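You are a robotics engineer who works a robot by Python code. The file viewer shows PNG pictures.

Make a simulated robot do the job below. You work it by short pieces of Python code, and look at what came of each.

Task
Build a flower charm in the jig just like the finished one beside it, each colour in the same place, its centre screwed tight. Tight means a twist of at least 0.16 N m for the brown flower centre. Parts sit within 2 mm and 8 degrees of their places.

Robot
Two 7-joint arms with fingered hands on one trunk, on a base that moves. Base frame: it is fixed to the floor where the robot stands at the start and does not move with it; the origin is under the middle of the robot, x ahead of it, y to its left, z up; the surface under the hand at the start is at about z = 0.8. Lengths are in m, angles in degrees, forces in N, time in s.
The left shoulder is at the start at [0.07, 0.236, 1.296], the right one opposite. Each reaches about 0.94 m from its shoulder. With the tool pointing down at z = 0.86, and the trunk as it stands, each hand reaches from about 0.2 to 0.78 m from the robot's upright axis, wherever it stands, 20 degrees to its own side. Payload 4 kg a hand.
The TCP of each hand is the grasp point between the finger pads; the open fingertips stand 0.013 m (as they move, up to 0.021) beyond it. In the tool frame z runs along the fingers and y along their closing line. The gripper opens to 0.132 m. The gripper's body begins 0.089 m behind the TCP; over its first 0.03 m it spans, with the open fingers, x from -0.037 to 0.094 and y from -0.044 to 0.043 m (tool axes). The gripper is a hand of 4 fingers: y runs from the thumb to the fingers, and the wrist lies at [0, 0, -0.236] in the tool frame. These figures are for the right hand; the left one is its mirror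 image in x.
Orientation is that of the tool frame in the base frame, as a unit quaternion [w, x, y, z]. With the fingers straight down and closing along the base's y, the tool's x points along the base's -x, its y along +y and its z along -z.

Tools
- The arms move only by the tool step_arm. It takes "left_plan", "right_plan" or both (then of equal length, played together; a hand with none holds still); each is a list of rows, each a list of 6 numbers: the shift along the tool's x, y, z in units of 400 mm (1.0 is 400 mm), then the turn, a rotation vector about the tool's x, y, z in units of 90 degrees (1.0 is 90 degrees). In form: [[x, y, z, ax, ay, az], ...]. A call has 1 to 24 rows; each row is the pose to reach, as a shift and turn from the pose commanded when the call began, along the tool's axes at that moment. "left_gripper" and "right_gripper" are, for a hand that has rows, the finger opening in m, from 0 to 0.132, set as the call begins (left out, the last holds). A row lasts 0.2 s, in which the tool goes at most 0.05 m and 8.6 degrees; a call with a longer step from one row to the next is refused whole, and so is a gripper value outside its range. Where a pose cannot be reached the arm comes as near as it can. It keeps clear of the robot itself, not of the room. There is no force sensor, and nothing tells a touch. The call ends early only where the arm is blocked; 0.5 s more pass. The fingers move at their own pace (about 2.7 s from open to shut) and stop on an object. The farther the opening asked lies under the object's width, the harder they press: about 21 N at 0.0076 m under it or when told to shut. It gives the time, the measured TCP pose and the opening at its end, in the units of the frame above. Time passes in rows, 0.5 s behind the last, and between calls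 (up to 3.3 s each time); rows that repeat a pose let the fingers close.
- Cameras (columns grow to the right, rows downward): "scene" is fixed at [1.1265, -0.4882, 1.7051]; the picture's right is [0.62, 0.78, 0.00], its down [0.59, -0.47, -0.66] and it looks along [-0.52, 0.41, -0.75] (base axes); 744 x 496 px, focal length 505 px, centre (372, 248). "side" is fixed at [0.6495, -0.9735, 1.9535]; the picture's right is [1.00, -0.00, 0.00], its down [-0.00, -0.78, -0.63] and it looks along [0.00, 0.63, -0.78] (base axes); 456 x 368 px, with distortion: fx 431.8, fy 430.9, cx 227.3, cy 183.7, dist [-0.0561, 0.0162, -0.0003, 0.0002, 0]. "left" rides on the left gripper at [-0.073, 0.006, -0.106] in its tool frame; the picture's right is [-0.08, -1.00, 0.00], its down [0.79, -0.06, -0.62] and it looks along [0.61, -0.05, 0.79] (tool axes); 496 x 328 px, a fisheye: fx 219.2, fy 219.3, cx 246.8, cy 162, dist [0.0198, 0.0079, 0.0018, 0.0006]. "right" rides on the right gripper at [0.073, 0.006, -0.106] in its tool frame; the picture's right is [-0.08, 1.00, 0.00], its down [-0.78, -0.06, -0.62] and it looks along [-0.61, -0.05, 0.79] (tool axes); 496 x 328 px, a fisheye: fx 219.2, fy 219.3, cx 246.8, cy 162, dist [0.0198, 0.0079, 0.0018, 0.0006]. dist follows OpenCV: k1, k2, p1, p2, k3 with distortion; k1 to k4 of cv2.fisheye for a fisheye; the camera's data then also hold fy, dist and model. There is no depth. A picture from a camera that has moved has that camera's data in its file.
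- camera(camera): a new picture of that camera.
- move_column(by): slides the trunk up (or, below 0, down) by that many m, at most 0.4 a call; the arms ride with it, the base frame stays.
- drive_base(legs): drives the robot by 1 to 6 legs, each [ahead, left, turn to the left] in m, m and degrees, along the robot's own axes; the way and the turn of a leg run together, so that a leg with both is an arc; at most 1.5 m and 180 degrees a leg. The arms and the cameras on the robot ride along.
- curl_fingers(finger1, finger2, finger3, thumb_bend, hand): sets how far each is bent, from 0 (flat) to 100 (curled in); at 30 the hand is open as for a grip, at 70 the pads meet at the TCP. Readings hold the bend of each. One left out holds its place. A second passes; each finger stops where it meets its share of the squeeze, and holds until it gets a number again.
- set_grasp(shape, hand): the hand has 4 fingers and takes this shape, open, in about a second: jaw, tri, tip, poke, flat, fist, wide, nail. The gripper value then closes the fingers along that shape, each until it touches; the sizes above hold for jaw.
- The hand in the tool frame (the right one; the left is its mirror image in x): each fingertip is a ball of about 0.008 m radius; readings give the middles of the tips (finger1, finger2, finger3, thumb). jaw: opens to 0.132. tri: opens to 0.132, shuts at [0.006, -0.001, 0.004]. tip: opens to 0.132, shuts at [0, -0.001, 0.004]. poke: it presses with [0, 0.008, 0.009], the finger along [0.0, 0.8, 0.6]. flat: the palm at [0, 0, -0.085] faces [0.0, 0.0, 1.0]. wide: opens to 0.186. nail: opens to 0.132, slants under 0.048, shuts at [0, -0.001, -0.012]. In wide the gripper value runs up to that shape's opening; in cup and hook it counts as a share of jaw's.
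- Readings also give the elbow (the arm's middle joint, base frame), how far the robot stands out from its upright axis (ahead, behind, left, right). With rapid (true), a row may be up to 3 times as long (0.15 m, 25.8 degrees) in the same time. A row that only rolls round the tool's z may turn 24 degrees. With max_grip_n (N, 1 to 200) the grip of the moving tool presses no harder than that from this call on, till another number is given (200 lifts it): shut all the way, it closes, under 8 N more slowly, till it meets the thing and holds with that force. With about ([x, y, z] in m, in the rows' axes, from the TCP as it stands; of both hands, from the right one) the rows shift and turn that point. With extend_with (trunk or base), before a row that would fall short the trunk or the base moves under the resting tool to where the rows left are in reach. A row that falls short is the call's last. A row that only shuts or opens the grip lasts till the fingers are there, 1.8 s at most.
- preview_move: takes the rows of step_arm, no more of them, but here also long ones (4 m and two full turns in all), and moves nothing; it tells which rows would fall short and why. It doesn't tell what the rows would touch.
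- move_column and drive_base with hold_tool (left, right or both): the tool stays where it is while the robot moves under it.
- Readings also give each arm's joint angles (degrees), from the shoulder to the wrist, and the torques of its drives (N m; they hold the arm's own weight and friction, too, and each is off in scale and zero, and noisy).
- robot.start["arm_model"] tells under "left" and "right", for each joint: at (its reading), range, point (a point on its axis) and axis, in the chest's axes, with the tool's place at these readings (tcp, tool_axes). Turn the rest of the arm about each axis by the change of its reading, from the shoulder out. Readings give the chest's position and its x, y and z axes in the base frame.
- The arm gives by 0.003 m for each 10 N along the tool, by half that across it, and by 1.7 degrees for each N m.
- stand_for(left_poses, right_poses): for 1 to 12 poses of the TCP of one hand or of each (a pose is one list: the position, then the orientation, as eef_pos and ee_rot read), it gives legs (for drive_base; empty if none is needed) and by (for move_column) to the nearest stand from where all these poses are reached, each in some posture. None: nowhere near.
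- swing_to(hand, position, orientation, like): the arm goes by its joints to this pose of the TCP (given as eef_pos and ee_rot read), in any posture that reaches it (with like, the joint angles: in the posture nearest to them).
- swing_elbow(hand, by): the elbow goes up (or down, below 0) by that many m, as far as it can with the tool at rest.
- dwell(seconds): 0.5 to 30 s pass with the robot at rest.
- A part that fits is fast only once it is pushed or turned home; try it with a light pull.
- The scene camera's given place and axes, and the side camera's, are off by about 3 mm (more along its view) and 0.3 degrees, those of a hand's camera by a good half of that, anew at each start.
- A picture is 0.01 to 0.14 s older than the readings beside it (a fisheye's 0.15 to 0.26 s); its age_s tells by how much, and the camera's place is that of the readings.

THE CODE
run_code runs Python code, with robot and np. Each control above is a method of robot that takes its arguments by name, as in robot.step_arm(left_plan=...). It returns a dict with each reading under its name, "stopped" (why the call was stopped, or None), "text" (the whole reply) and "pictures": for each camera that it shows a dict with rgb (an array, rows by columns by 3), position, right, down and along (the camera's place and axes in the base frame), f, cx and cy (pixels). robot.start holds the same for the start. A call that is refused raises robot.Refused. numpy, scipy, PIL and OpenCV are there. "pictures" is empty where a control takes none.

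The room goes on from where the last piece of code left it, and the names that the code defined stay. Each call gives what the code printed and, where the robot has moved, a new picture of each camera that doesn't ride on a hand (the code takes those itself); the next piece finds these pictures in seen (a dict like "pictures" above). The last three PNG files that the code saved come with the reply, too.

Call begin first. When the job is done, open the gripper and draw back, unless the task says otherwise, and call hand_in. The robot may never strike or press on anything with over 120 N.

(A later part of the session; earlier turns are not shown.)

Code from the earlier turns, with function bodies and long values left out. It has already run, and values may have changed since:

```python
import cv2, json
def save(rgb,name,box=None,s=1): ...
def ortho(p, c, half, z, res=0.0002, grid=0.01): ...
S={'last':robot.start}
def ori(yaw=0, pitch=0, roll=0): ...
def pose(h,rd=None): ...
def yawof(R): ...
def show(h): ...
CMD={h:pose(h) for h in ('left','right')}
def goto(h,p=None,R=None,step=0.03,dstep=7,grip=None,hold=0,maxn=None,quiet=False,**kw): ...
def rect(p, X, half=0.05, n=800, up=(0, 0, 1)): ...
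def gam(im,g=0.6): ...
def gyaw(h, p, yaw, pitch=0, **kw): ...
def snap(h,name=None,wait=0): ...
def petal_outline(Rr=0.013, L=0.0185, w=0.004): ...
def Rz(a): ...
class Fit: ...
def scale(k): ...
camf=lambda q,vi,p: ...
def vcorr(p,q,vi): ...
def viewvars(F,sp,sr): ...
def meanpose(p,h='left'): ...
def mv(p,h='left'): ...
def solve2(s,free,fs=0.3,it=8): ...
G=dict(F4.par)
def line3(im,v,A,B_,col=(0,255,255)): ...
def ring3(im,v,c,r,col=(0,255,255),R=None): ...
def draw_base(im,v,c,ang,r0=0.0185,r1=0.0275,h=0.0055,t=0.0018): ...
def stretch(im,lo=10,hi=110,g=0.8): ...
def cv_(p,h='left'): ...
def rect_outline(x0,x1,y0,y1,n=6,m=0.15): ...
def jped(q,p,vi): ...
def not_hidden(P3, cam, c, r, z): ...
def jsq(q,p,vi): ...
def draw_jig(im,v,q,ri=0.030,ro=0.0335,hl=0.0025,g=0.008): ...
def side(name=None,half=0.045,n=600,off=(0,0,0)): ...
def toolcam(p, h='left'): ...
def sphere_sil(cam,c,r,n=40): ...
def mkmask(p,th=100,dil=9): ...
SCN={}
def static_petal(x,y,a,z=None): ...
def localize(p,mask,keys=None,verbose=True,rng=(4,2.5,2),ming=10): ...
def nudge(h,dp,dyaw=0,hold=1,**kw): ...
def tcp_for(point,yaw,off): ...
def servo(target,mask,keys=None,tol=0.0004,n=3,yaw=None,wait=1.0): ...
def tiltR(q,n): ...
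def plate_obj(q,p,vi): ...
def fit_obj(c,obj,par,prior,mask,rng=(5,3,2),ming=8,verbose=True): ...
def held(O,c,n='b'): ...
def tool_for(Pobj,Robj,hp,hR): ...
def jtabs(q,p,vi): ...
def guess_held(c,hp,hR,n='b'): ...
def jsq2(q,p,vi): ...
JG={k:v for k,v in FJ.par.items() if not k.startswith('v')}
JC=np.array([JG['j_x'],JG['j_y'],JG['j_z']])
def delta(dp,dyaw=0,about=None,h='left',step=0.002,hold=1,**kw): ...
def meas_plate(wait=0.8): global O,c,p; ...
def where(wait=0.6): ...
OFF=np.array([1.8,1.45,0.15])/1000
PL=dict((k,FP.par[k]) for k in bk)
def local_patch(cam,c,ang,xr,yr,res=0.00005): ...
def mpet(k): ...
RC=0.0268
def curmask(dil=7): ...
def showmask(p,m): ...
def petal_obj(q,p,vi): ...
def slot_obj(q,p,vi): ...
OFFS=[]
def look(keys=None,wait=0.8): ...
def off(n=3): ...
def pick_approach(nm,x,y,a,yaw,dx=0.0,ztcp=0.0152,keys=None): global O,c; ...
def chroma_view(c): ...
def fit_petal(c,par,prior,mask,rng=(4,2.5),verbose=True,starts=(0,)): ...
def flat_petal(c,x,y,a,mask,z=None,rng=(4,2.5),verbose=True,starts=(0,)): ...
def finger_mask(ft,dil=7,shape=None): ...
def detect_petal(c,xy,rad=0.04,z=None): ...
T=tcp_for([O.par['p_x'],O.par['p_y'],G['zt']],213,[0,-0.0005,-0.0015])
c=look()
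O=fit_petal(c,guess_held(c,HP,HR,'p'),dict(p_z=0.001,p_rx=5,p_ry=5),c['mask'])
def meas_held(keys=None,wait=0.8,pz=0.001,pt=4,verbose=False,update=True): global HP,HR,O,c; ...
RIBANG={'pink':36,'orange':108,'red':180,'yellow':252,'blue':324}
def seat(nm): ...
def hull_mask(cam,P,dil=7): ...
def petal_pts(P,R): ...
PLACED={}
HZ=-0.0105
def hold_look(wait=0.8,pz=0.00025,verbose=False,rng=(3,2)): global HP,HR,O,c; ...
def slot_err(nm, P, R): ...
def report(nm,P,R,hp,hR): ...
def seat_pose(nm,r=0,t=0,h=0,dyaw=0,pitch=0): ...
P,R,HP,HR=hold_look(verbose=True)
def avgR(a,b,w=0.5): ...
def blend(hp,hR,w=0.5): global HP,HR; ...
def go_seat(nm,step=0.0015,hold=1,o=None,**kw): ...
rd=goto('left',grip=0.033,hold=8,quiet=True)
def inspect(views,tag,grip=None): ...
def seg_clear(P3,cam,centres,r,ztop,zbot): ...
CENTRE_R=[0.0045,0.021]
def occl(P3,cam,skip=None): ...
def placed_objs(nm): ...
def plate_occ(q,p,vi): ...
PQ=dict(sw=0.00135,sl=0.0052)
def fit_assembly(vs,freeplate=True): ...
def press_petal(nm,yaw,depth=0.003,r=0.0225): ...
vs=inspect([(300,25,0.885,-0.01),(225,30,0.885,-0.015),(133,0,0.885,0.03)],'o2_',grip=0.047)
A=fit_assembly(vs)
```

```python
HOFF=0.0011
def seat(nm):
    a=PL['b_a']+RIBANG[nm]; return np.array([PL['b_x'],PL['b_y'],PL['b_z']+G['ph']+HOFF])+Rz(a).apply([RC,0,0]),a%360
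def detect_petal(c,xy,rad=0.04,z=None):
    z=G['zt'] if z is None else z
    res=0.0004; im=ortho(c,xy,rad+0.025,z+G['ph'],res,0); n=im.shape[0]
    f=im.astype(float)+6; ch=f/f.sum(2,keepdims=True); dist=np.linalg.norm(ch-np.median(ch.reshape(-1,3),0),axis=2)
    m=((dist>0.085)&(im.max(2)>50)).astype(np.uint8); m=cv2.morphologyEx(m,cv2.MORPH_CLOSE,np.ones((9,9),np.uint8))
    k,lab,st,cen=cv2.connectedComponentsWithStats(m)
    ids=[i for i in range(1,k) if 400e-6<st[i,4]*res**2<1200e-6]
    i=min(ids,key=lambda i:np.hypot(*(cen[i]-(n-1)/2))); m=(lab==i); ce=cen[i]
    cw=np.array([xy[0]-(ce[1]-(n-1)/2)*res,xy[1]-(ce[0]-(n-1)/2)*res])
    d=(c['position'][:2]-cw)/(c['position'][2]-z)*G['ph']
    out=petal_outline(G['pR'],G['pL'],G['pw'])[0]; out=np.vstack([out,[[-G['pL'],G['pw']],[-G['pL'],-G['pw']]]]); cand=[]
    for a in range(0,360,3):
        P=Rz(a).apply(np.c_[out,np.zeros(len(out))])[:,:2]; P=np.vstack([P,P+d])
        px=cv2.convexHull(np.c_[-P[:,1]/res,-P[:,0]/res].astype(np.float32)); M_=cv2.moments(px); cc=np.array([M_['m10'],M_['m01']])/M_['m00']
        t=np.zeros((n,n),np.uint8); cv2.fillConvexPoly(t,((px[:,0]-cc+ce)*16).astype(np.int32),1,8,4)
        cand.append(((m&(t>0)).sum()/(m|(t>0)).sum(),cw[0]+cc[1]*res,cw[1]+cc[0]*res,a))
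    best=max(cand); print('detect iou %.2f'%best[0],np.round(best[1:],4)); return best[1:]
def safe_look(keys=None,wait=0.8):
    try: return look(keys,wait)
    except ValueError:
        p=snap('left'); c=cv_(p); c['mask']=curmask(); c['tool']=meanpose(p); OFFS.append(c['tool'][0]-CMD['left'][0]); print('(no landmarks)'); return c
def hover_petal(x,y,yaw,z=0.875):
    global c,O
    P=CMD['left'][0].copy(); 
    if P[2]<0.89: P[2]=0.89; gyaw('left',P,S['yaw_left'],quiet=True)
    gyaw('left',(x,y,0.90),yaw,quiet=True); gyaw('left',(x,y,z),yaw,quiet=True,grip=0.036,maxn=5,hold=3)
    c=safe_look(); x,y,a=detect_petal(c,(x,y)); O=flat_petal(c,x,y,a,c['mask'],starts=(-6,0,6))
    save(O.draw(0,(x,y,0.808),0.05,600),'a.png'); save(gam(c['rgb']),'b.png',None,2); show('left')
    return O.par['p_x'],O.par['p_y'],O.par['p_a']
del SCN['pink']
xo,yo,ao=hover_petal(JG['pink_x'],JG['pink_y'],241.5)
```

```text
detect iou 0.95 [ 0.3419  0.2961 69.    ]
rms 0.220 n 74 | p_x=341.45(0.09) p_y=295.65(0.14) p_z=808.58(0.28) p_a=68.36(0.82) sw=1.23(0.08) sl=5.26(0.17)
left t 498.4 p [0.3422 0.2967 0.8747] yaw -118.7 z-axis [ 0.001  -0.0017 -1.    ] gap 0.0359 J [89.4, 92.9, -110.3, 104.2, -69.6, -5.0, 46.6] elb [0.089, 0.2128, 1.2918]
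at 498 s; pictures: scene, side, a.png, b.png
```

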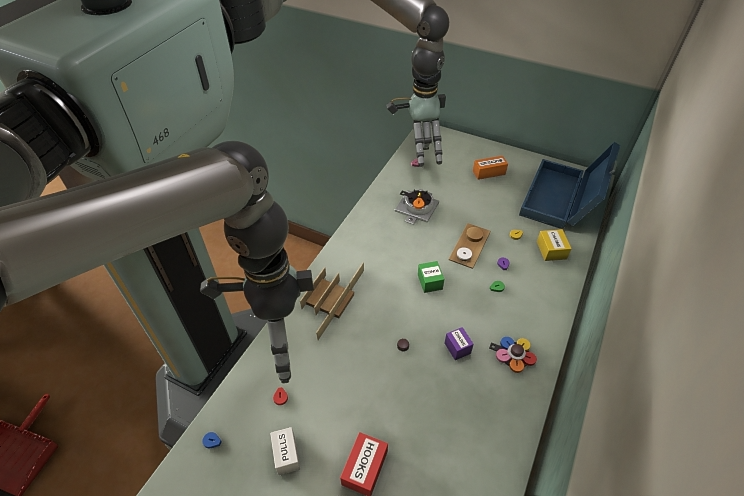

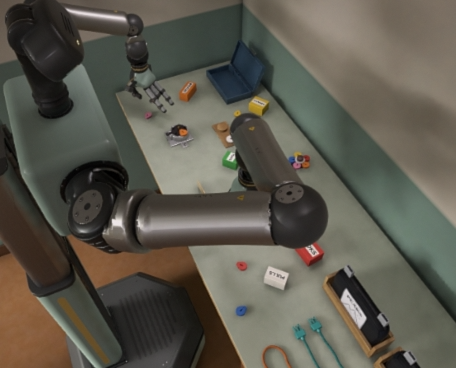

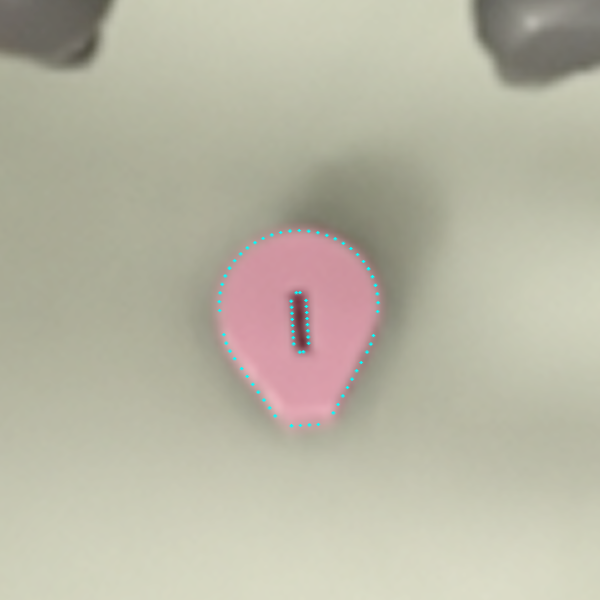

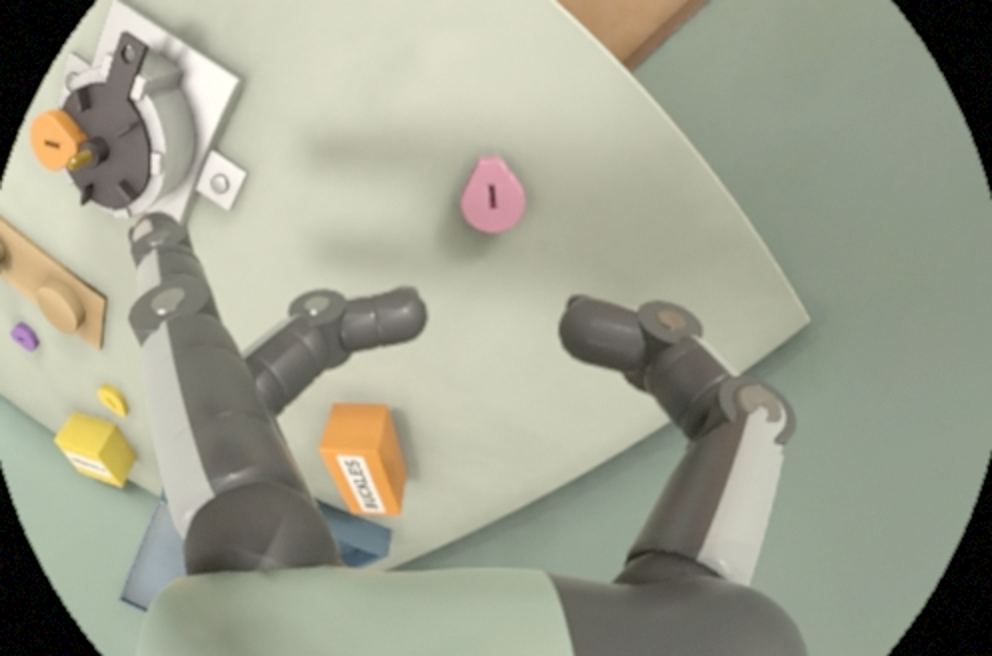

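```python
def pick_petal(x,y,a,yaw,dx=0.0,gripto=0.0185):
    global c,O,HP,HR,HZ,T
    def target(): return tcp_for(np.array([x,y,G['zt']])+Rz(a).apply([dx,0,0]),yaw,[0,-0.0008,-0.003])
    T=target(); o0=off(2); OFFS.clear()
    for h in (0.03,0.013,0.004):
        gyaw('left',T-(off() if OFFS else o0)+[0,0,h],yaw,quiet=True,step=0.008)
        c=safe_look(); O=flat_petal(c,x,y,a,c['mask'],verbose=False)
        if O.rms>0.35 or O.n<50 or np.hypot(O.par['p_x']-x,O.par['p_y']-y)>0.002: O.report(); save(O.draw(0,(x,y,0.808),0.05,600),'a.png'); raise RuntimeError('petal not as expected')
        x,y,a=O.par['p_x'],O.par['p_y'],O.par['p_a']; T=target(); print('tool-T',np.round((c['tool'][0]-T)*1000,2),'a %.1f'%a,'rms %.2f'%O.rms)
    o_=off(); t0=np.array(S['last']['left_joint torques'])
    gyaw('left',T-o_,yaw,quiet=True,step=0.002); c=safe_look(); OFFS.pop(); e=c['tool'][0]-T; print('down',np.round(e*1000,2),np.round(np.array(S['last']['left_joint torques'])-t0,1))
    if np.hypot(e[0],e[1])>0.0008 or e[2]>0.0004:
        gyaw('left',T-o_-e*[0.7,0.7,0]-[0,0,min(max(e[2],0),0.0008)],yaw,quiet=True,step=0.002); c=safe_look(); OFFS.pop(); e=c['tool'][0]-T; print('down',np.round(e*1000,2),np.round(np.array(S['last']['left_joint torques'])-t0,1))
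    O=flat_petal(c,x,y,a,c['mask'],verbose=False); held(O,c,'p')
    rd=goto('left',grip=gripto,maxn=5,hold=10,quiet=True); print(rd['left_finger_gap'],rd['left_fingertips'])
    c=safe_look(); OFFS.pop(); print('closed',np.round((c['tool'][0]-T)*1000,2))
    pp={k:O.par[k] for k in ('p_x','p_y','p_z','p_a')}; pp.update(p_rx=0,p_ry=0)
    O=fit_petal(c,pp,dict(p_z=0.0003,p_rx=3,p_ry=3),c['mask'],verbose=False); HP,HR=held(O,c,'p'); im=O.draw(0,(x,y,0.808),0.035,600)
    delta([0,0,0.005],step=0.002)
    c=safe_look(); O=fit_petal(c,guess_held(c,HP,HR,'p'),dict(p_z=0.001,p_rx=5,p_ry=5),c['mask']); HP,HR=held(O,c,'p'); print(S['last']['left_finger_gap'],S['last']['left_fingertips'])
    save(np.hstack([im,O.draw(0,(O.par['p_x'],O.par['p_y'],O.par['p_z']),0.035,600)]),'a.png')
pick_petal(xo,yo,ao,ao+170,dx=0.0005)
```

```text
tool-T [ 0.05 -0.09 29.34] a 69.7 rms 0.28
tool-T [ 0.26  0.26 13.59] a 70.0 rms 0.25
tool-T [-0.28  0.2   4.89] a 69.8 rms 0.20
down [-0.51 -0.21 -0.19] [ 0.3 -0.   0.4  0.1  0.  -0.  -0. ]
in tool mm [ -1.22  -1.17 -10.55] yaw rel -168.03 tilt in tool [-0.19 -0.03]
0.0214 [[-0.0224, 0.094, -0.0048], [0.0004, 0.0171, -0.0114], [0.0232, 0.094, -0.0048], [0.0004, -0.0232, -0.0122]]
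closed [ 1.57 -0.34  2.05]
in tool mm [-0.37 -1.91 -8.58] yaw rel -167.66 tilt in tool [-3.75  0.71]
rms 0.202 n 54 | p_x=339.80(0.17) p_y=295.71(0.30) p_z=814.68(0.54) p_a=70.61(0.75) p_rx=0.37(1.07) p_ry=-1.67(0.91) sw=1.41(0.06) sl=5.18(0.18)
in tool mm [ -1.37  -1.84 -10.26] yaw rel -167.94 tilt in tool [-1.41 -1.13]
0.0214 [[-0.0231, 0.0911, -0.0034], [0.0004, 0.0171, -0.0114], [0.0228, 0.0916, -0.0039], [0.0004, -0.0232, -0.0122]]
at 512 s; pictures: scene, side, a.png
```

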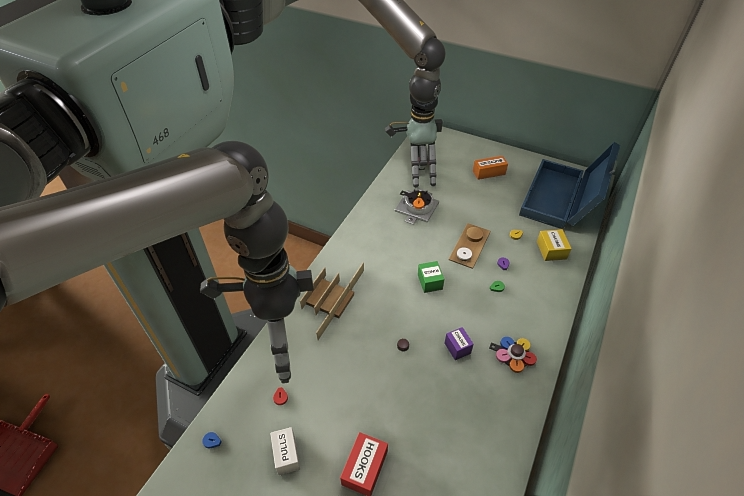

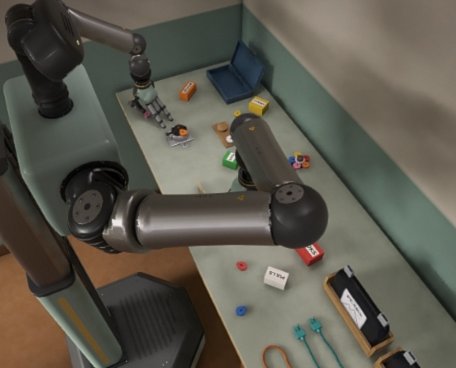

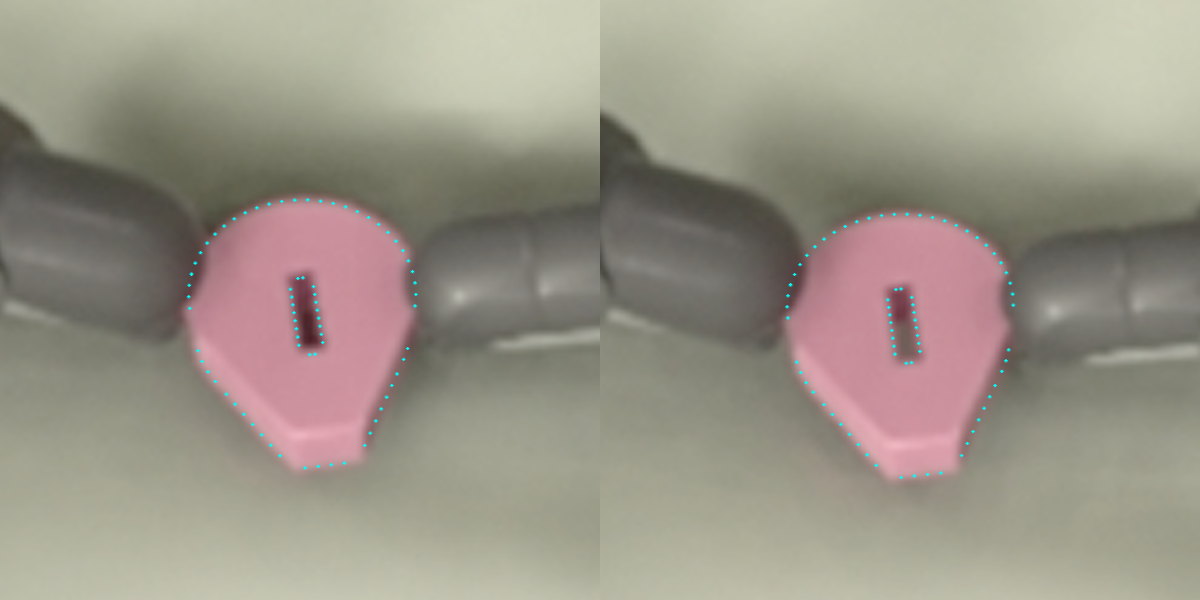

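```python
def carry_to(nm,yawhint):
    global HP,HR
    P,R,HP,HR=hold_look(wait=0.5)
    P=CMD['left'][0].copy(); P[2]=0.885; goto('left',P,None,step=0.008,quiet=True)
    tp,tR=seat_pose(nm,h=0.014); y=yawof(tR); y+=360*round((yawhint-y)/360); print(tp,y,tR.apply([0,0,1]))
    gyaw('left',(tp[0],tp[1],0.885),y,step=0.02,dstep=6)
    goto('left',tp-OFF,tR,step=0.008,hold=1,quiet=True); OFFS.clear()
    P,R,hp,hR=hold_look(); report(nm,P,R,hp,hR); blend(hp,hR,0.6)
    go_seat(nm,h=0.0095,step=0.003); P,R,hp,hR=hold_look(); report(nm,P,R,hp,hR); blend(hp,hR,0.5)
    go_seat(nm,h=0.007); P,R,hp,hR=hold_look(); d,rv=report(nm,P,R,hp,hR); blend(hp,hR,0.33)
    save(np.hstack([c['L'].draw(0,JC,0.06,700,0.8),O.draw(0,P,0.03,700)]),'a.png')
    return d
HZ=-0.0104
d=carry_to('pink',50)
```

```text
[0.4587 0.1575 0.8453] 49.173108844585805 [ 0.031  -0.0045 -0.9995]
err mm [ 1.4  0.3 -0.9] deg 0.26 | left t 522.1 p [0.4601 0.1578 0.8841] yaw 49.3 z-axis [-0.0036 -0.0017 -1.    ] gap 0.0212 J [82.4, 73.5, -102.5, 118.1, -73.6, -11.0, -112.7] elb [0.2028, 0.2397, 1.2833]
slot r,t,h [-1.79 -0.56 13.54] roll,pitch,yaw [-0.7  1.  -0.5] | hand [ -1.62  -1.83 -10.4 ] off [ 2.1  3.  -0.3] rms 0.36/49 0.20
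slot r,t,h [ 0.14  0.72 10.74] roll,pitch,yaw [-0.1  0.7  0. ] | hand [ -1.58  -1.83 -10.4 ] off [2.7 2.4 1. ] rms 0.43/51 0.22
slot r,t,h [-0.2   0.32  7.18] roll,pitch,yaw [-2.6 -0.5  1.3] | hand [ -1.96  -2.14 -10.37] off [2.6 2.5 0.6] rms 0.34/50 0.14
at 528 s; pictures: scene, side, a.png
```

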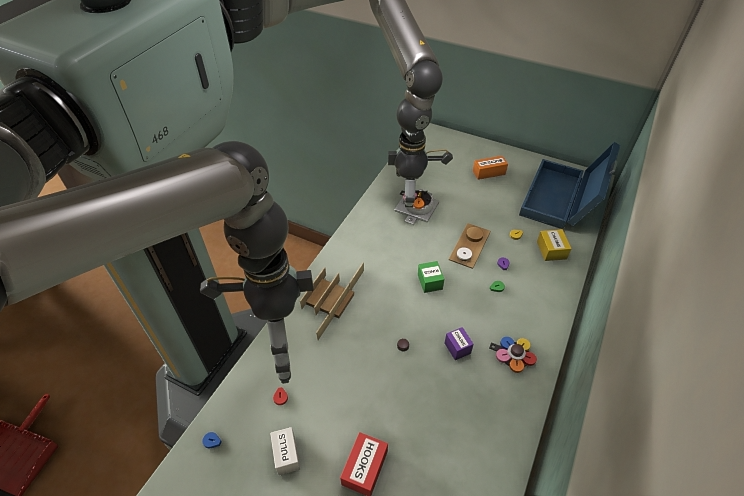

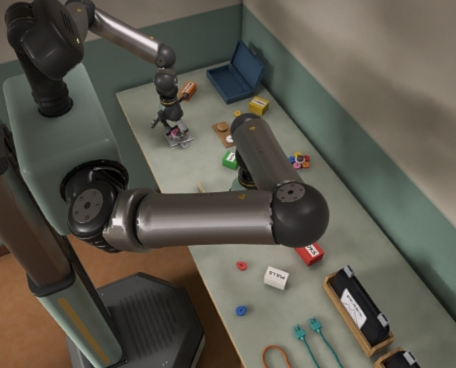

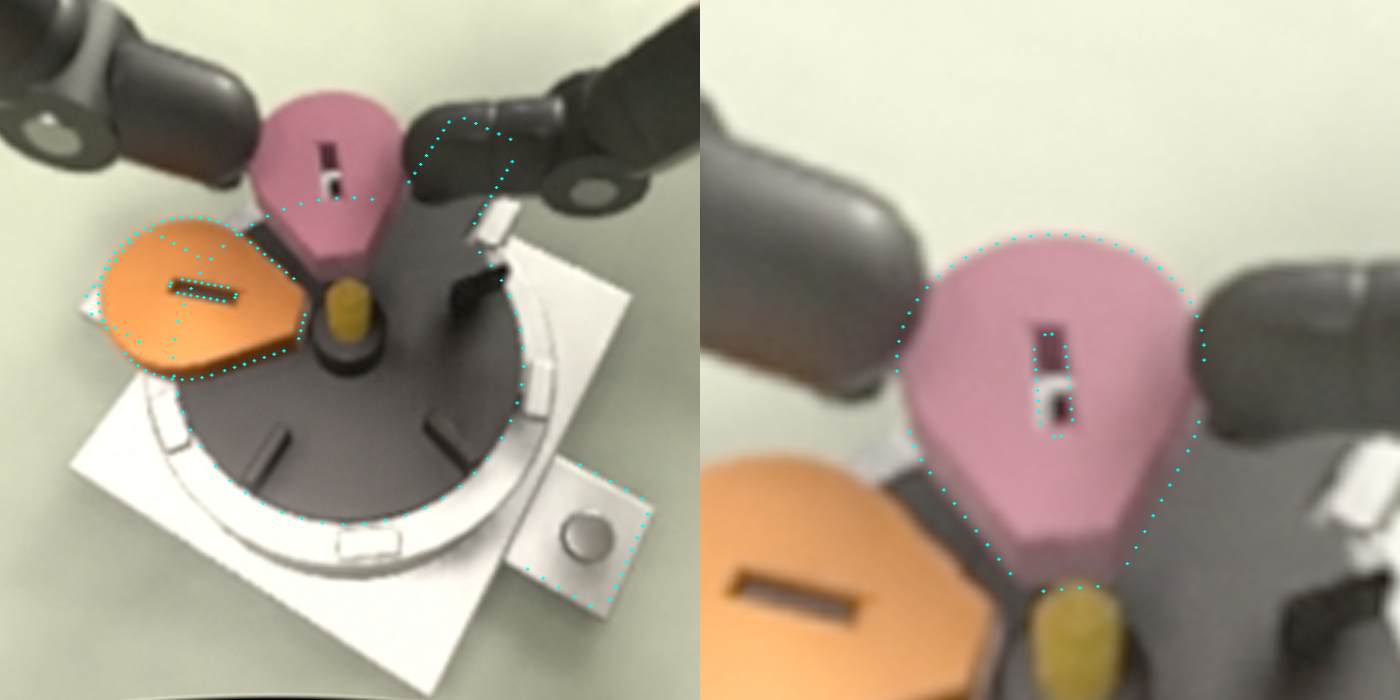

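```python
def tabs_occ(q,p,vi):
    o=jtabs(JG,p,vi); return o[:4]+(o[4]&occl(o[0],p['position']),)
SCN['tabs']=tabs_occ
def hold_look(wait=0.8,pz=0.00025,verbose=False,rng=(3,2)):
    global c,O,HP,HR
    p=snap('left',wait=wait); m=curmask()
    m2=m|hull_mask(toolcam(p),petal_pts(HP,HR),9)
    try: c=localize(p,m2,None,False)
    except ValueError:
        c=cv_(p); c['tool']=meanpose(p); c['L']=type('L',(),dict(rms=0,n=0))
    c['mask']=m; c['mask2']=m2; OFFS.append(c['tool'][0]-CMD['left'][0])
    cam=toolcam(p)['position']; hp=cam+(HP-cam)*(HZ-cam[2])/(HP[2]-cam[2])
    O=fit_petal(c,guess_held(c,hp,HR,'p'),dict(p_z=pz,p_rx=1.5,p_ry=1.5),m,rng=rng,verbose=verbose)
    tp,tR=c['tool']; P=np.array([O.par['p_x'],O.par['p_y'],O.par['p_z']]); R=tiltR(O.par,'p')
    return P,R,tR.inv().apply(P-tp),tR.inv()*R
def insert(nm,hs,r=0.0,t=0.0,o=None):
    o=off(3) if o is None else o; ims=[]; t0=np.array(S['last']['left_joint torques']); ok=True
    for h in hs:
        go_seat(nm,h=h,r=r,t=t,o=o,step=0.001); P,R,hp,hR=hold_look(); d,rv=report(nm,P,R,hp,hR); dt=np.array(S['last']['left_joint torques'])-t0; print('   h %.1f'%(h*1000),np.round(dt,1))
        ims.append(gam(rect(c,seat(nm)[0]+[0,0,0.002],0.024,360)['rgb']))
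        if np.linalg.norm(hp-HP)>0.001 or np.degrees((HR.inv()*hR).magnitude())>6 or d[2]-h>0.0015: print('blocked?'); ok=False; break
    save(np.hstack(ims),'a.png'); return ok,o
ok,o_=insert('pink',(0.0058,0.0048,0.0036,0.002,0.0008),t=-0.0001)
```

```text
slot r,t,h [-0.2   0.53  5.78] roll,pitch,yaw [0.5 2.1 4.3] | hand [ -2.73  -2.78 -10.17] off [1.8 2.  0.5] rms 0.46/123 0.36
   h 5.8 [-0.2 -0.6 -0.1  0.1  0.1  0.2  0. ]
blocked?
at 529 s; pictures: scene, side, a.png
```

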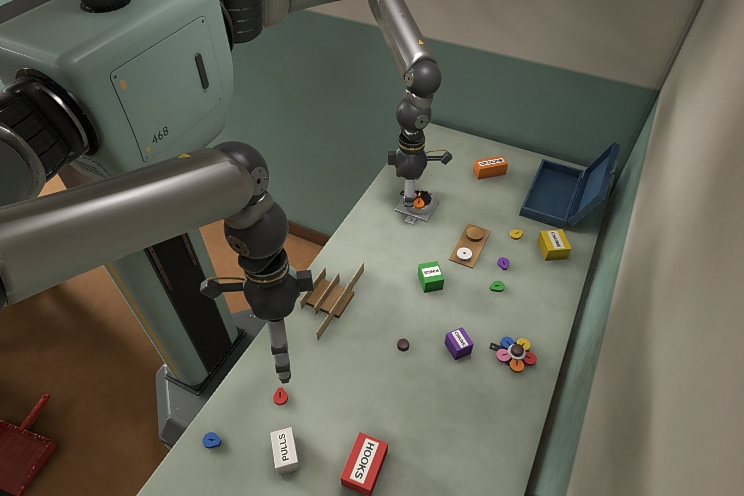

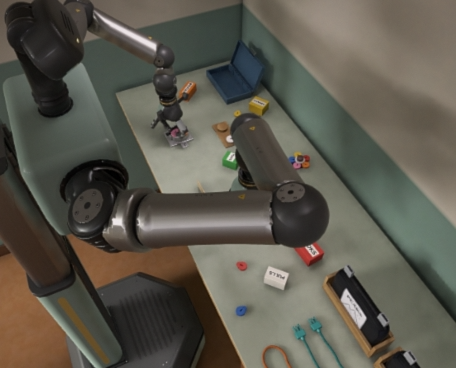

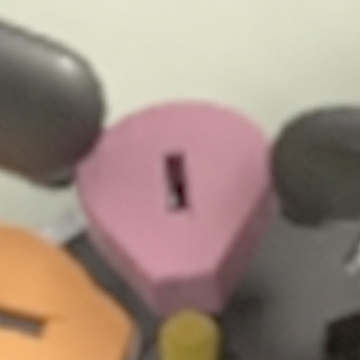

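```python
a=O.draw(0,seat('pink')[0]+[0,0,0.005],0.025,600); print(S['last']['left_fingertips'],S['last']['left_finger_gap'])
delta([0,0,0.0022],step=0.001)
P,R,hp,hR=hold_look(); report('pink',P,R,hp,hR); b=O.draw(0,seat('pink')[0]+[0,0,0.005],0.025,600); print(S['last']['left_fingertips'],S['last']['left_finger_gap'])
HP,HR=hp,hR
P,R,hp,hR=hold_look(wait=2); report('pink',P,R,hp,hR)
save(np.hstack([a,b,gam(rect(c,seat('pink')[0]+[0,0,0.005],0.025,600)['rgb'])]),'a.png')
```

```text
[[-0.0231, 0.0867, -0.0001], [-0.0007, 0.0162, -0.011], [0.0232, 0.0909, -0.003], [-0.0001, -0.0226, -0.013]] 0.0203
slot r,t,h [-0.59  0.77  8.  ] roll,pitch,yaw [-0.3  2.2  5.1] | hand [ -3.17  -3.13 -10.2 ] off [1.8 2.  0.4] rms 0.46/125 0.51
[[-0.0231, 0.0867, -0.0001], [-0.0003, 0.0159, -0.0116], [0.0228, 0.0878, -0.0008], [-0.0001, -0.0226, -0.013]] 0.0203
slot r,t,h [-0.98  0.65  8.35] roll,pitch,yaw [-0.8  3.8  4.9] | hand [ -3.29  -3.15 -10.27] off [1.8 2.1 0.6] rms 0.48/122 0.37
at 533 s; pictures: scene, side, a.png
```

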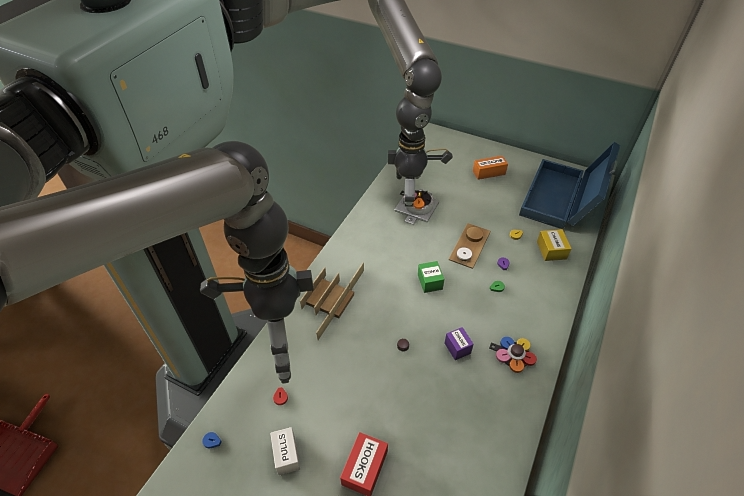

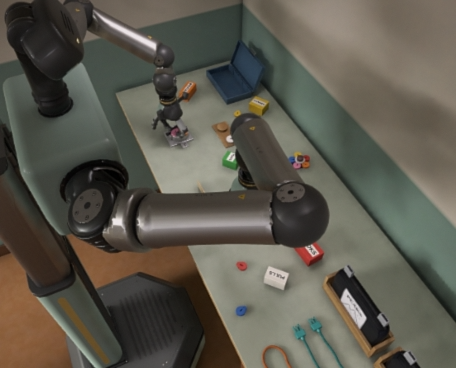

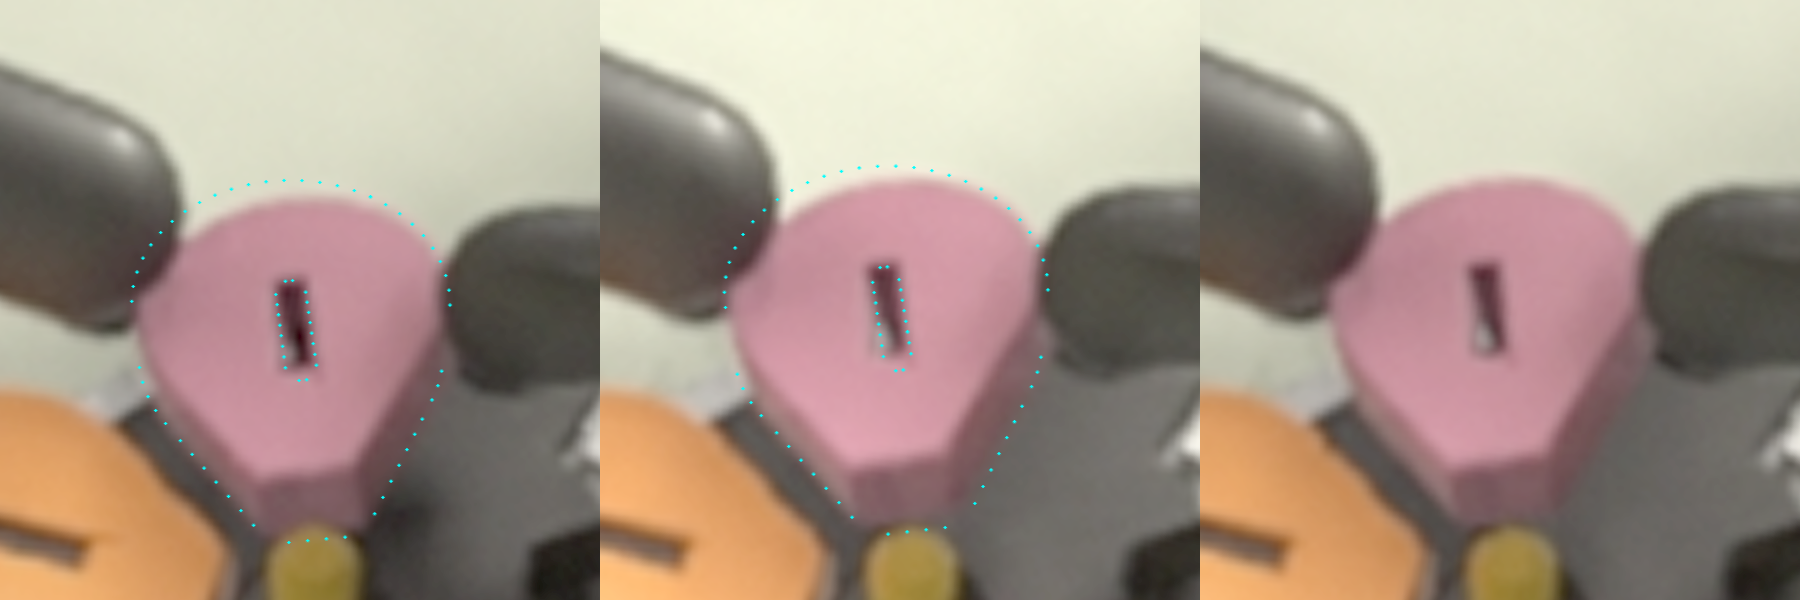

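```python
best=None
for rx,ry,dz in ((0,0,0),(8,0,-1),(-8,0,-1),(0,10,-1),(0,-10,-1),(8,8,-2),(-8,-8,-2),(8,-8,-2),(-8,8,-2)):
    g=guess_held(c,HP,HR,'p'); g['p_rx']+=rx; g['p_ry']+=ry; g['p_z']+=dz/1000
    Oq=fit_petal(c,g,dict(p_z=0.003,p_rx=20,p_ry=20),c['mask'],rng=(4,2.5),verbose=False)
    if best is None or Oq.score>best.score: best=Oq
O=best; O.report(); hp,hR=held(O,c,'p'); P=np.array([O.par['p_'+k] for k in 'xyz']); report('pink',P,tiltR(O.par,'p'),hp,hR)
save(O.draw(0,seat('pink')[0]+[0,0,0.005],0.025,700),'a.png')
```

```text
rms 0.171 n 47 | p_x=461.68(0.22) p_y=157.10(0.37) p_z=848.63(0.67) p_a=244.16(0.76) p_rx=9.15(1.04) p_ry=4.55(0.98) sw=1.17(0.07) sl=5.09(0.25)
in tool mm [-2.9  -3.09 -8.9 ] yaw rel -165.07 tilt in tool [  3.92 -12.41]
slot r,t,h [-0.85 -0.17  7.23] roll,pitch,yaw [-8.2  6.   2.9] | hand [-2.9  -3.09 -8.9 ] off [1.8 2.1 0.6] rms 0.48/122 0.17
at 533 s; pictures: a.png
```

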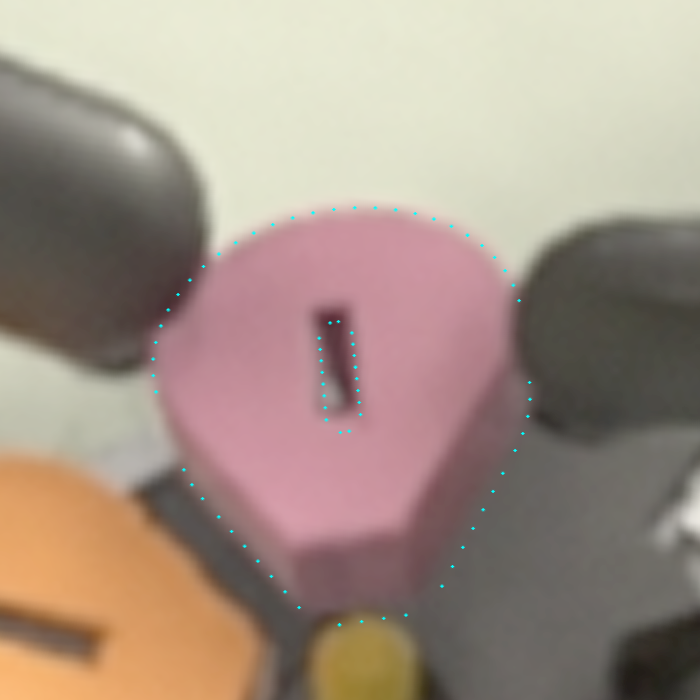

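```python
HP,HR=hp,hR
delta([0,0,0.006],step=0.003)
gyaw('left',(0.425,0.095,CMD['left'][0][2]),49,quiet=True,step=0.015,hold=0)
gyaw('left',(0.425,0.095,G['zt']+0.012),49,quiet=True,step=0.008,hold=0)
p=snap('left'); a=gam(p['rgb']); print(S['last']['left_finger_gap'])
gyaw('left',(0.425,0.095,G['zt']+0.0005),49,quiet=True,step=0.003,hold=1); print(S['last']['left_finger_gap'],pose('left')[0],S['last']['left_fingertips'])
rd=goto('left',grip=0.038,hold=8,quiet=True)
delta([0,0,0.025],step=0.004)
c=safe_look(); xo,yo,ao=detect_petal(c,(0.428,0.097)); O=flat_petal(c,xo,yo,ao,c['mask'],starts=(-6,0,6)); xo,yo,ao=O.par['p_x'],O.par['p_y'],O.par['p_a']
save(np.vstack([a,gam(c['rgb'])]),'b.png',None,2); save(O.draw(0,(xo,yo,0.808),0.04,600),'a.png')
```

```text
0.0202
0.0202 [0.4278 0.0944 0.8041] [[-0.0232, 0.0881, -0.0007], [0.0007, 0.0154, -0.01], [0.0229, 0.0862, 0.0003], [-0.0001, -0.0226, -0.013]]
detect iou 0.88 [  0.4316   0.0958 252.    ]
rms 0.175 n 62 | p_x=431.36(0.12) p_y=96.34(0.16) p_z=808.70(0.26) p_a=243.49(0.80) sw=1.28(0.07) sl=5.30(0.15)
at 543 s; pictures: scene, side, b.png, a.png
```

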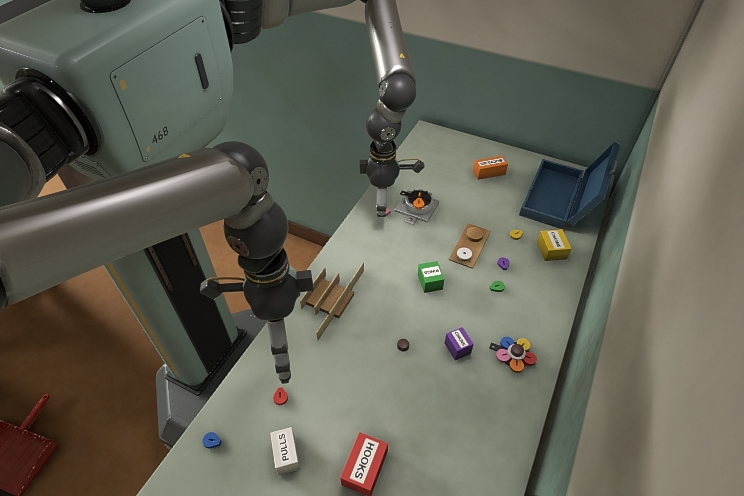

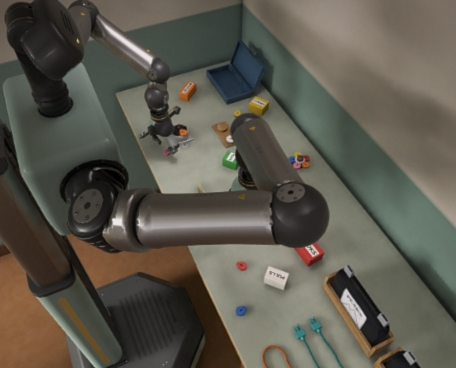

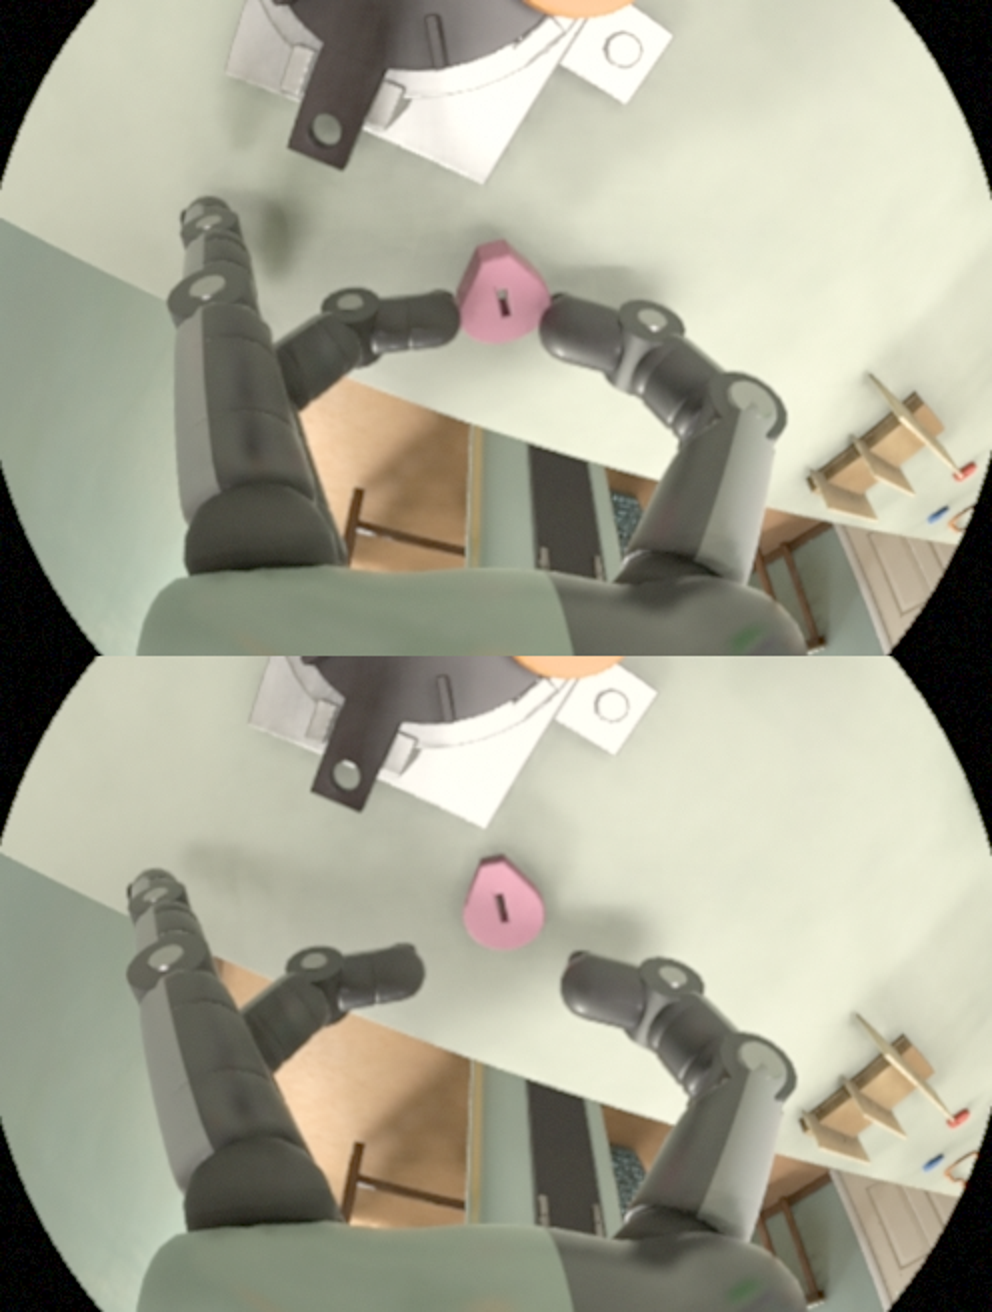

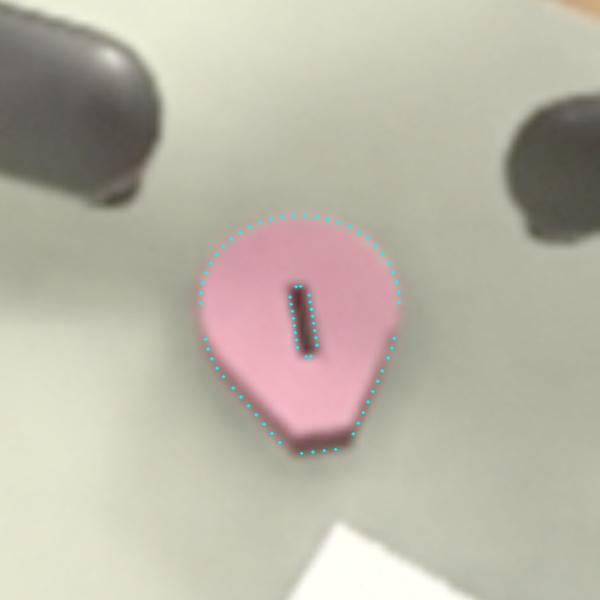

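```python
def free_fit(c,hp,hR,wide=False):
    best=None
    for rx,ry in (((0,0),(8,0),(-8,0),(0,8),(0,-8)) if wide else ((0,0),)):
        g=guess_held(c,hp,hR,'p'); g['p_rx']+=rx; g['p_ry']+=ry
        Oq=fit_petal(c,g,dict(p_z=0.002,p_rx=10,p_ry=10),c['mask'],rng=(4,2.5),verbose=False)
        if best is None or Oq.score>best.score: best=Oq
    return best
def pick_petal(x,y,a,yaw,dx=0.0,gripto=0.0,ztcp=0.001,roll=-2.0,force=5):
    global c,O,HP,HR,HZ,T
    Rt=ori(yaw,0,roll); gyaw('left',None,yaw,quiet=True)
    def target(): return np.array([x,y,G['zt']])+Rz(a).apply([dx,0,0])-Rt.apply([0,-0.0012,ztcp])
    T=target(); o0=off(2); OFFS.clear()
    for h in (0.022,0.010,0.003):
        goto('left',T-(off() if OFFS else o0)+[0,0,h],Rt,quiet=True,step=0.008,hold=1)
        c=safe_look(); O=flat_petal(c,x,y,a,c['mask'],verbose=False)
        if O.rms>0.35 or O.n<50 or np.hypot(O.par['p_x']-x,O.par['p_y']-y)>0.002: O.report(); save(O.draw(0,(x,y,0.808),0.05,600),'a.png'); raise RuntimeError('petal not as expected')
        x,y,a=O.par['p_x'],O.par['p_y'],O.par['p_a']; T=target(); print('tool-T',np.round((c['tool'][0]-T)*1000,2),'a %.1f'%a,'rms %.2f'%O.rms)
    o_=off()
    for i in range(4):
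        goto('left',T-o_,Rt,quiet=True,step=0.002,hold=1); c=safe_look(); OFFS.pop(); e=c['tool'][0]-T; print('down',np.round(e*1000,2))
        if np.hypot(e[0],e[1])<0.0008 and abs(e[2])<0.00045: break
        o_=o_+e*0.7
    O=flat_petal(c,x,y,a,c['mask'],verbose=False); held(O,c,'p')
    rd=goto('left',grip=gripto,maxn=force,hold=10,quiet=True); print(rd['left_finger_gap'],rd['left_fingertips'])
    c=safe_look(); OFFS.pop(); print('closed',np.round((c['tool'][0]-T)*1000,2))
    pp={k:O.par[k] for k in ('p_x','p_y','p_z','p_a')}; pp.update(p_rx=0,p_ry=0)
    O=fit_petal(c,pp,dict(p_z=0.0005,p_rx=3,p_ry=3),c['mask'],verbose=False); HP,HR=held(O,c,'p'); im=O.draw(0,(x,y,0.808),0.03,600)
    delta([0,0,0.004],step=0.002)
    c=safe_look(); O=free_fit(c,HP,HR,True); O.report(); HP,HR=held(O,c,'p'); print(S['last']['left_finger_gap'],S['last']['left_fingertips'])
    save(np.hstack([im,O.draw(0,(O.par['p_x'],O.par['p_y'],O.par['p_z']),0.03,600)]),'a.png')
pick_petal(xo,yo,ao,ao-185,dx=0.0)
```

```text
tool-T [ 0.46 -0.25 21.95] a 243.7 rms 0.25
tool-T [-1.2  -0.09 10.44] a 243.9 rms 0.31
tool-T [-1.72 -0.79  2.25] a 243.9 rms 0.33
down [ 0.12  0.26 -0.54]
down [ 0.09  0.32 -0.61]
down [ 0.98 -0.27  0.8 ]
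down [-0.07  0.42 -0.36]
in tool mm [ 0.13 -1.15 -6.5 ] yaw rel -174.06 tilt in tool [-0.02  1.89]
0.0187 [[-0.0228, 0.0861, -0.0002], [0.0007, 0.0162, -0.01], [0.0229, 0.0858, -0.0002], [-0.0005, -0.0217, -0.0118]]
closed [-0.68  0.86  0.9 ]
in tool mm [ 0.39 -2.28 -5.46] yaw rel -173.65 tilt in tool [-1.22 -0.59]
rms 0.122 n 57 | p_x=432.54(0.18) p_y=96.34(0.30) p_z=812.84(0.56) p_a=245.05(0.66) p_rx=1.15(0.91) p_ry=2.42(1.01) sw=1.33(0.06) sl=5.27(0.15)
in tool mm [ 0.04 -2.31 -6.05] yaw rel -173.32 tilt in tool [-0.28 -0.87]
0.0183 [[-0.0232, 0.0814, 0.0014], [0.0007, 0.0162, -0.01], [0.0232, 0.0817, 0.0005], [-0.0005, -0.0217, -0.0118]]
at 560 s; pictures: scene, side, a.png
```

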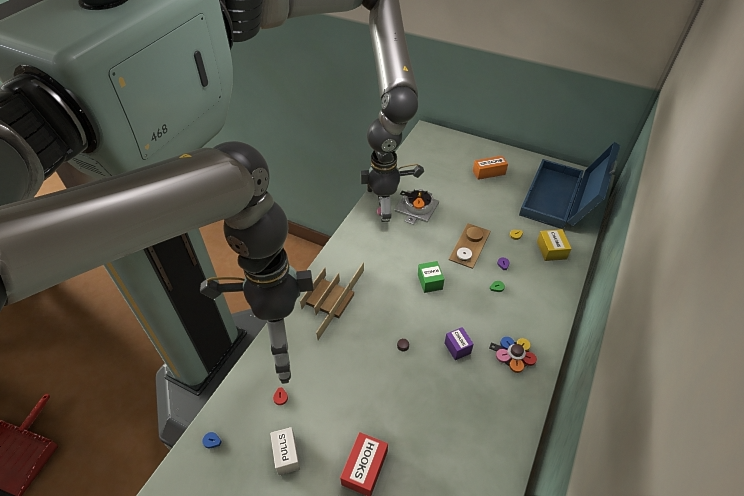

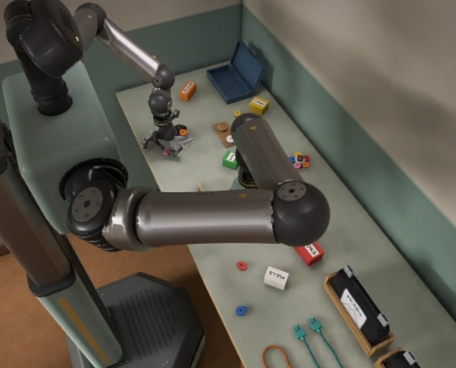

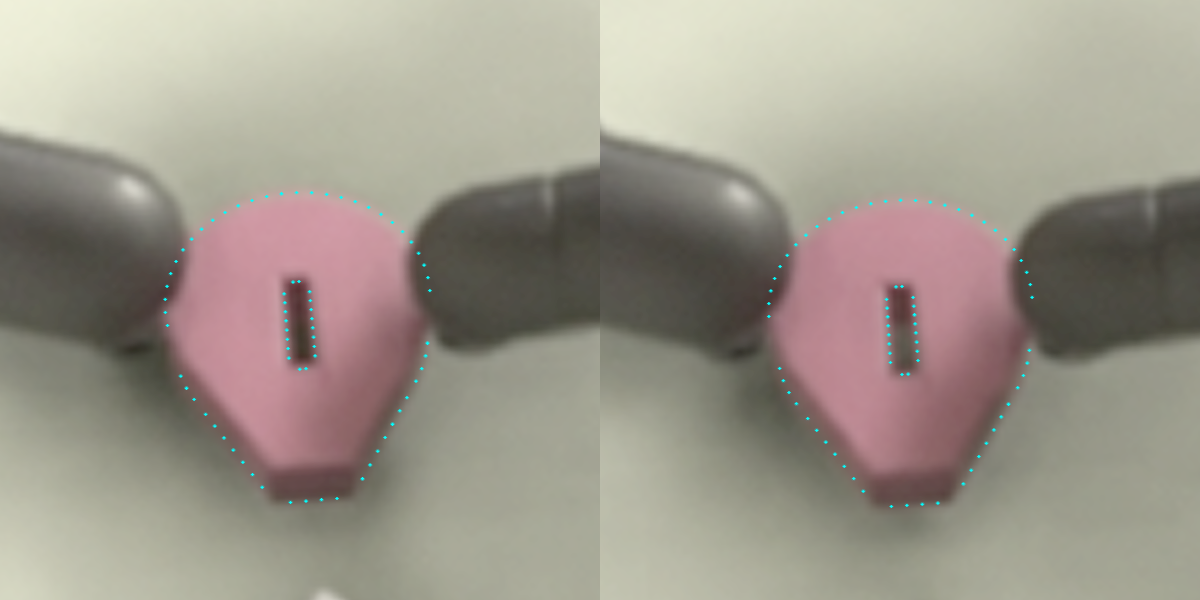

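```python
for w in (5,10,10):
    c=safe_look(wait=w); O=free_fit(c,HP,HR); held(O,c,'p'); print(S['last']['left_finger_gap'])
save(O.draw(0,(O.par['p_x'],O.par['p_y'],O.par['p_z']),0.03,600),'a.png')
```

```text
in tool mm [-0.22 -2.32 -6.44] yaw rel -172.82 tilt in tool [ 0.31 -0.35]
0.0183
in tool mm [ 0.04 -2.36 -6.03] yaw rel -172.91 tilt in tool [-0.23 -0.92]
0.0183
in tool mm [ 0.09 -2.32 -5.99] yaw rel -172.93 tilt in tool [-0.38 -0.8 ]
0.0183
at 585 s; pictures: scene, side, a.png
```

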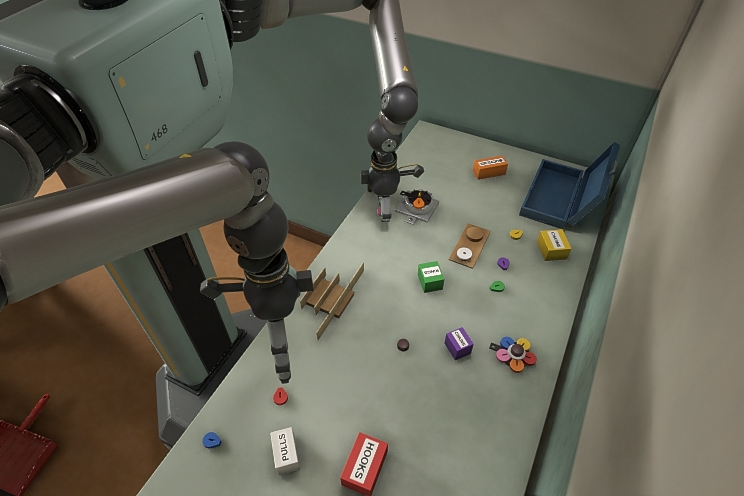

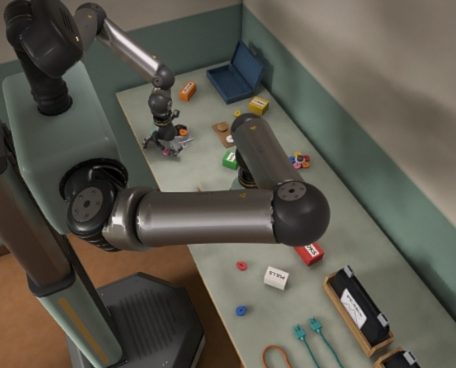

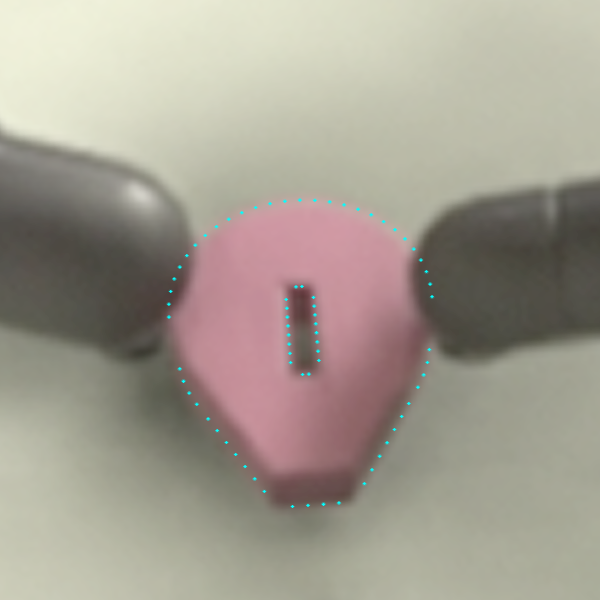

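```python
HZ=-0.0056
OFF=np.array([2.2,2.0,0.4])/1000
d=carry_to('pink',55)
```

```text
[0.4591 0.159  0.8502] 54.509369748657264 [ 0.0205  0.0021 -0.9998]
err mm [1.  0.5 0.5] deg 0.25 | left t 588.9 p [0.4601 0.1595 0.8855] yaw 54.6 z-axis [-0.0018  0.0036 -1.    ] gap 0.0183 J [79.8, 73.5, -100.9, 117.4, -72.7, -12.1, -108.4] elb [0.2043, 0.2398, 1.2876]
slot r,t,h [-0.32 -0.49 13.96] roll,pitch,yaw [ 0.1  0.1 -1.4] | hand [-0.04 -2.39 -5.62] off [1.6 2.3 0.4] rms 0.47/128 0.20
slot r,t,h [-0.54  0.23  8.67] roll,pitch,yaw [ 0.1 -0.7  0.1] | hand [-0.23 -2.36 -5.67] off [ 1.9  2.5 -0.5] rms 0.35/126 0.25
slot r,t,h [-0.02  0.43  6.85] roll,pitch,yaw [ 0.6  0.  -0.6] | hand [ 0.07 -2.35 -5.64] off [ 2.1  2.4 -0.2] rms 0.45/126 0.23
at 594 s; pictures: scene, side, a.png
```

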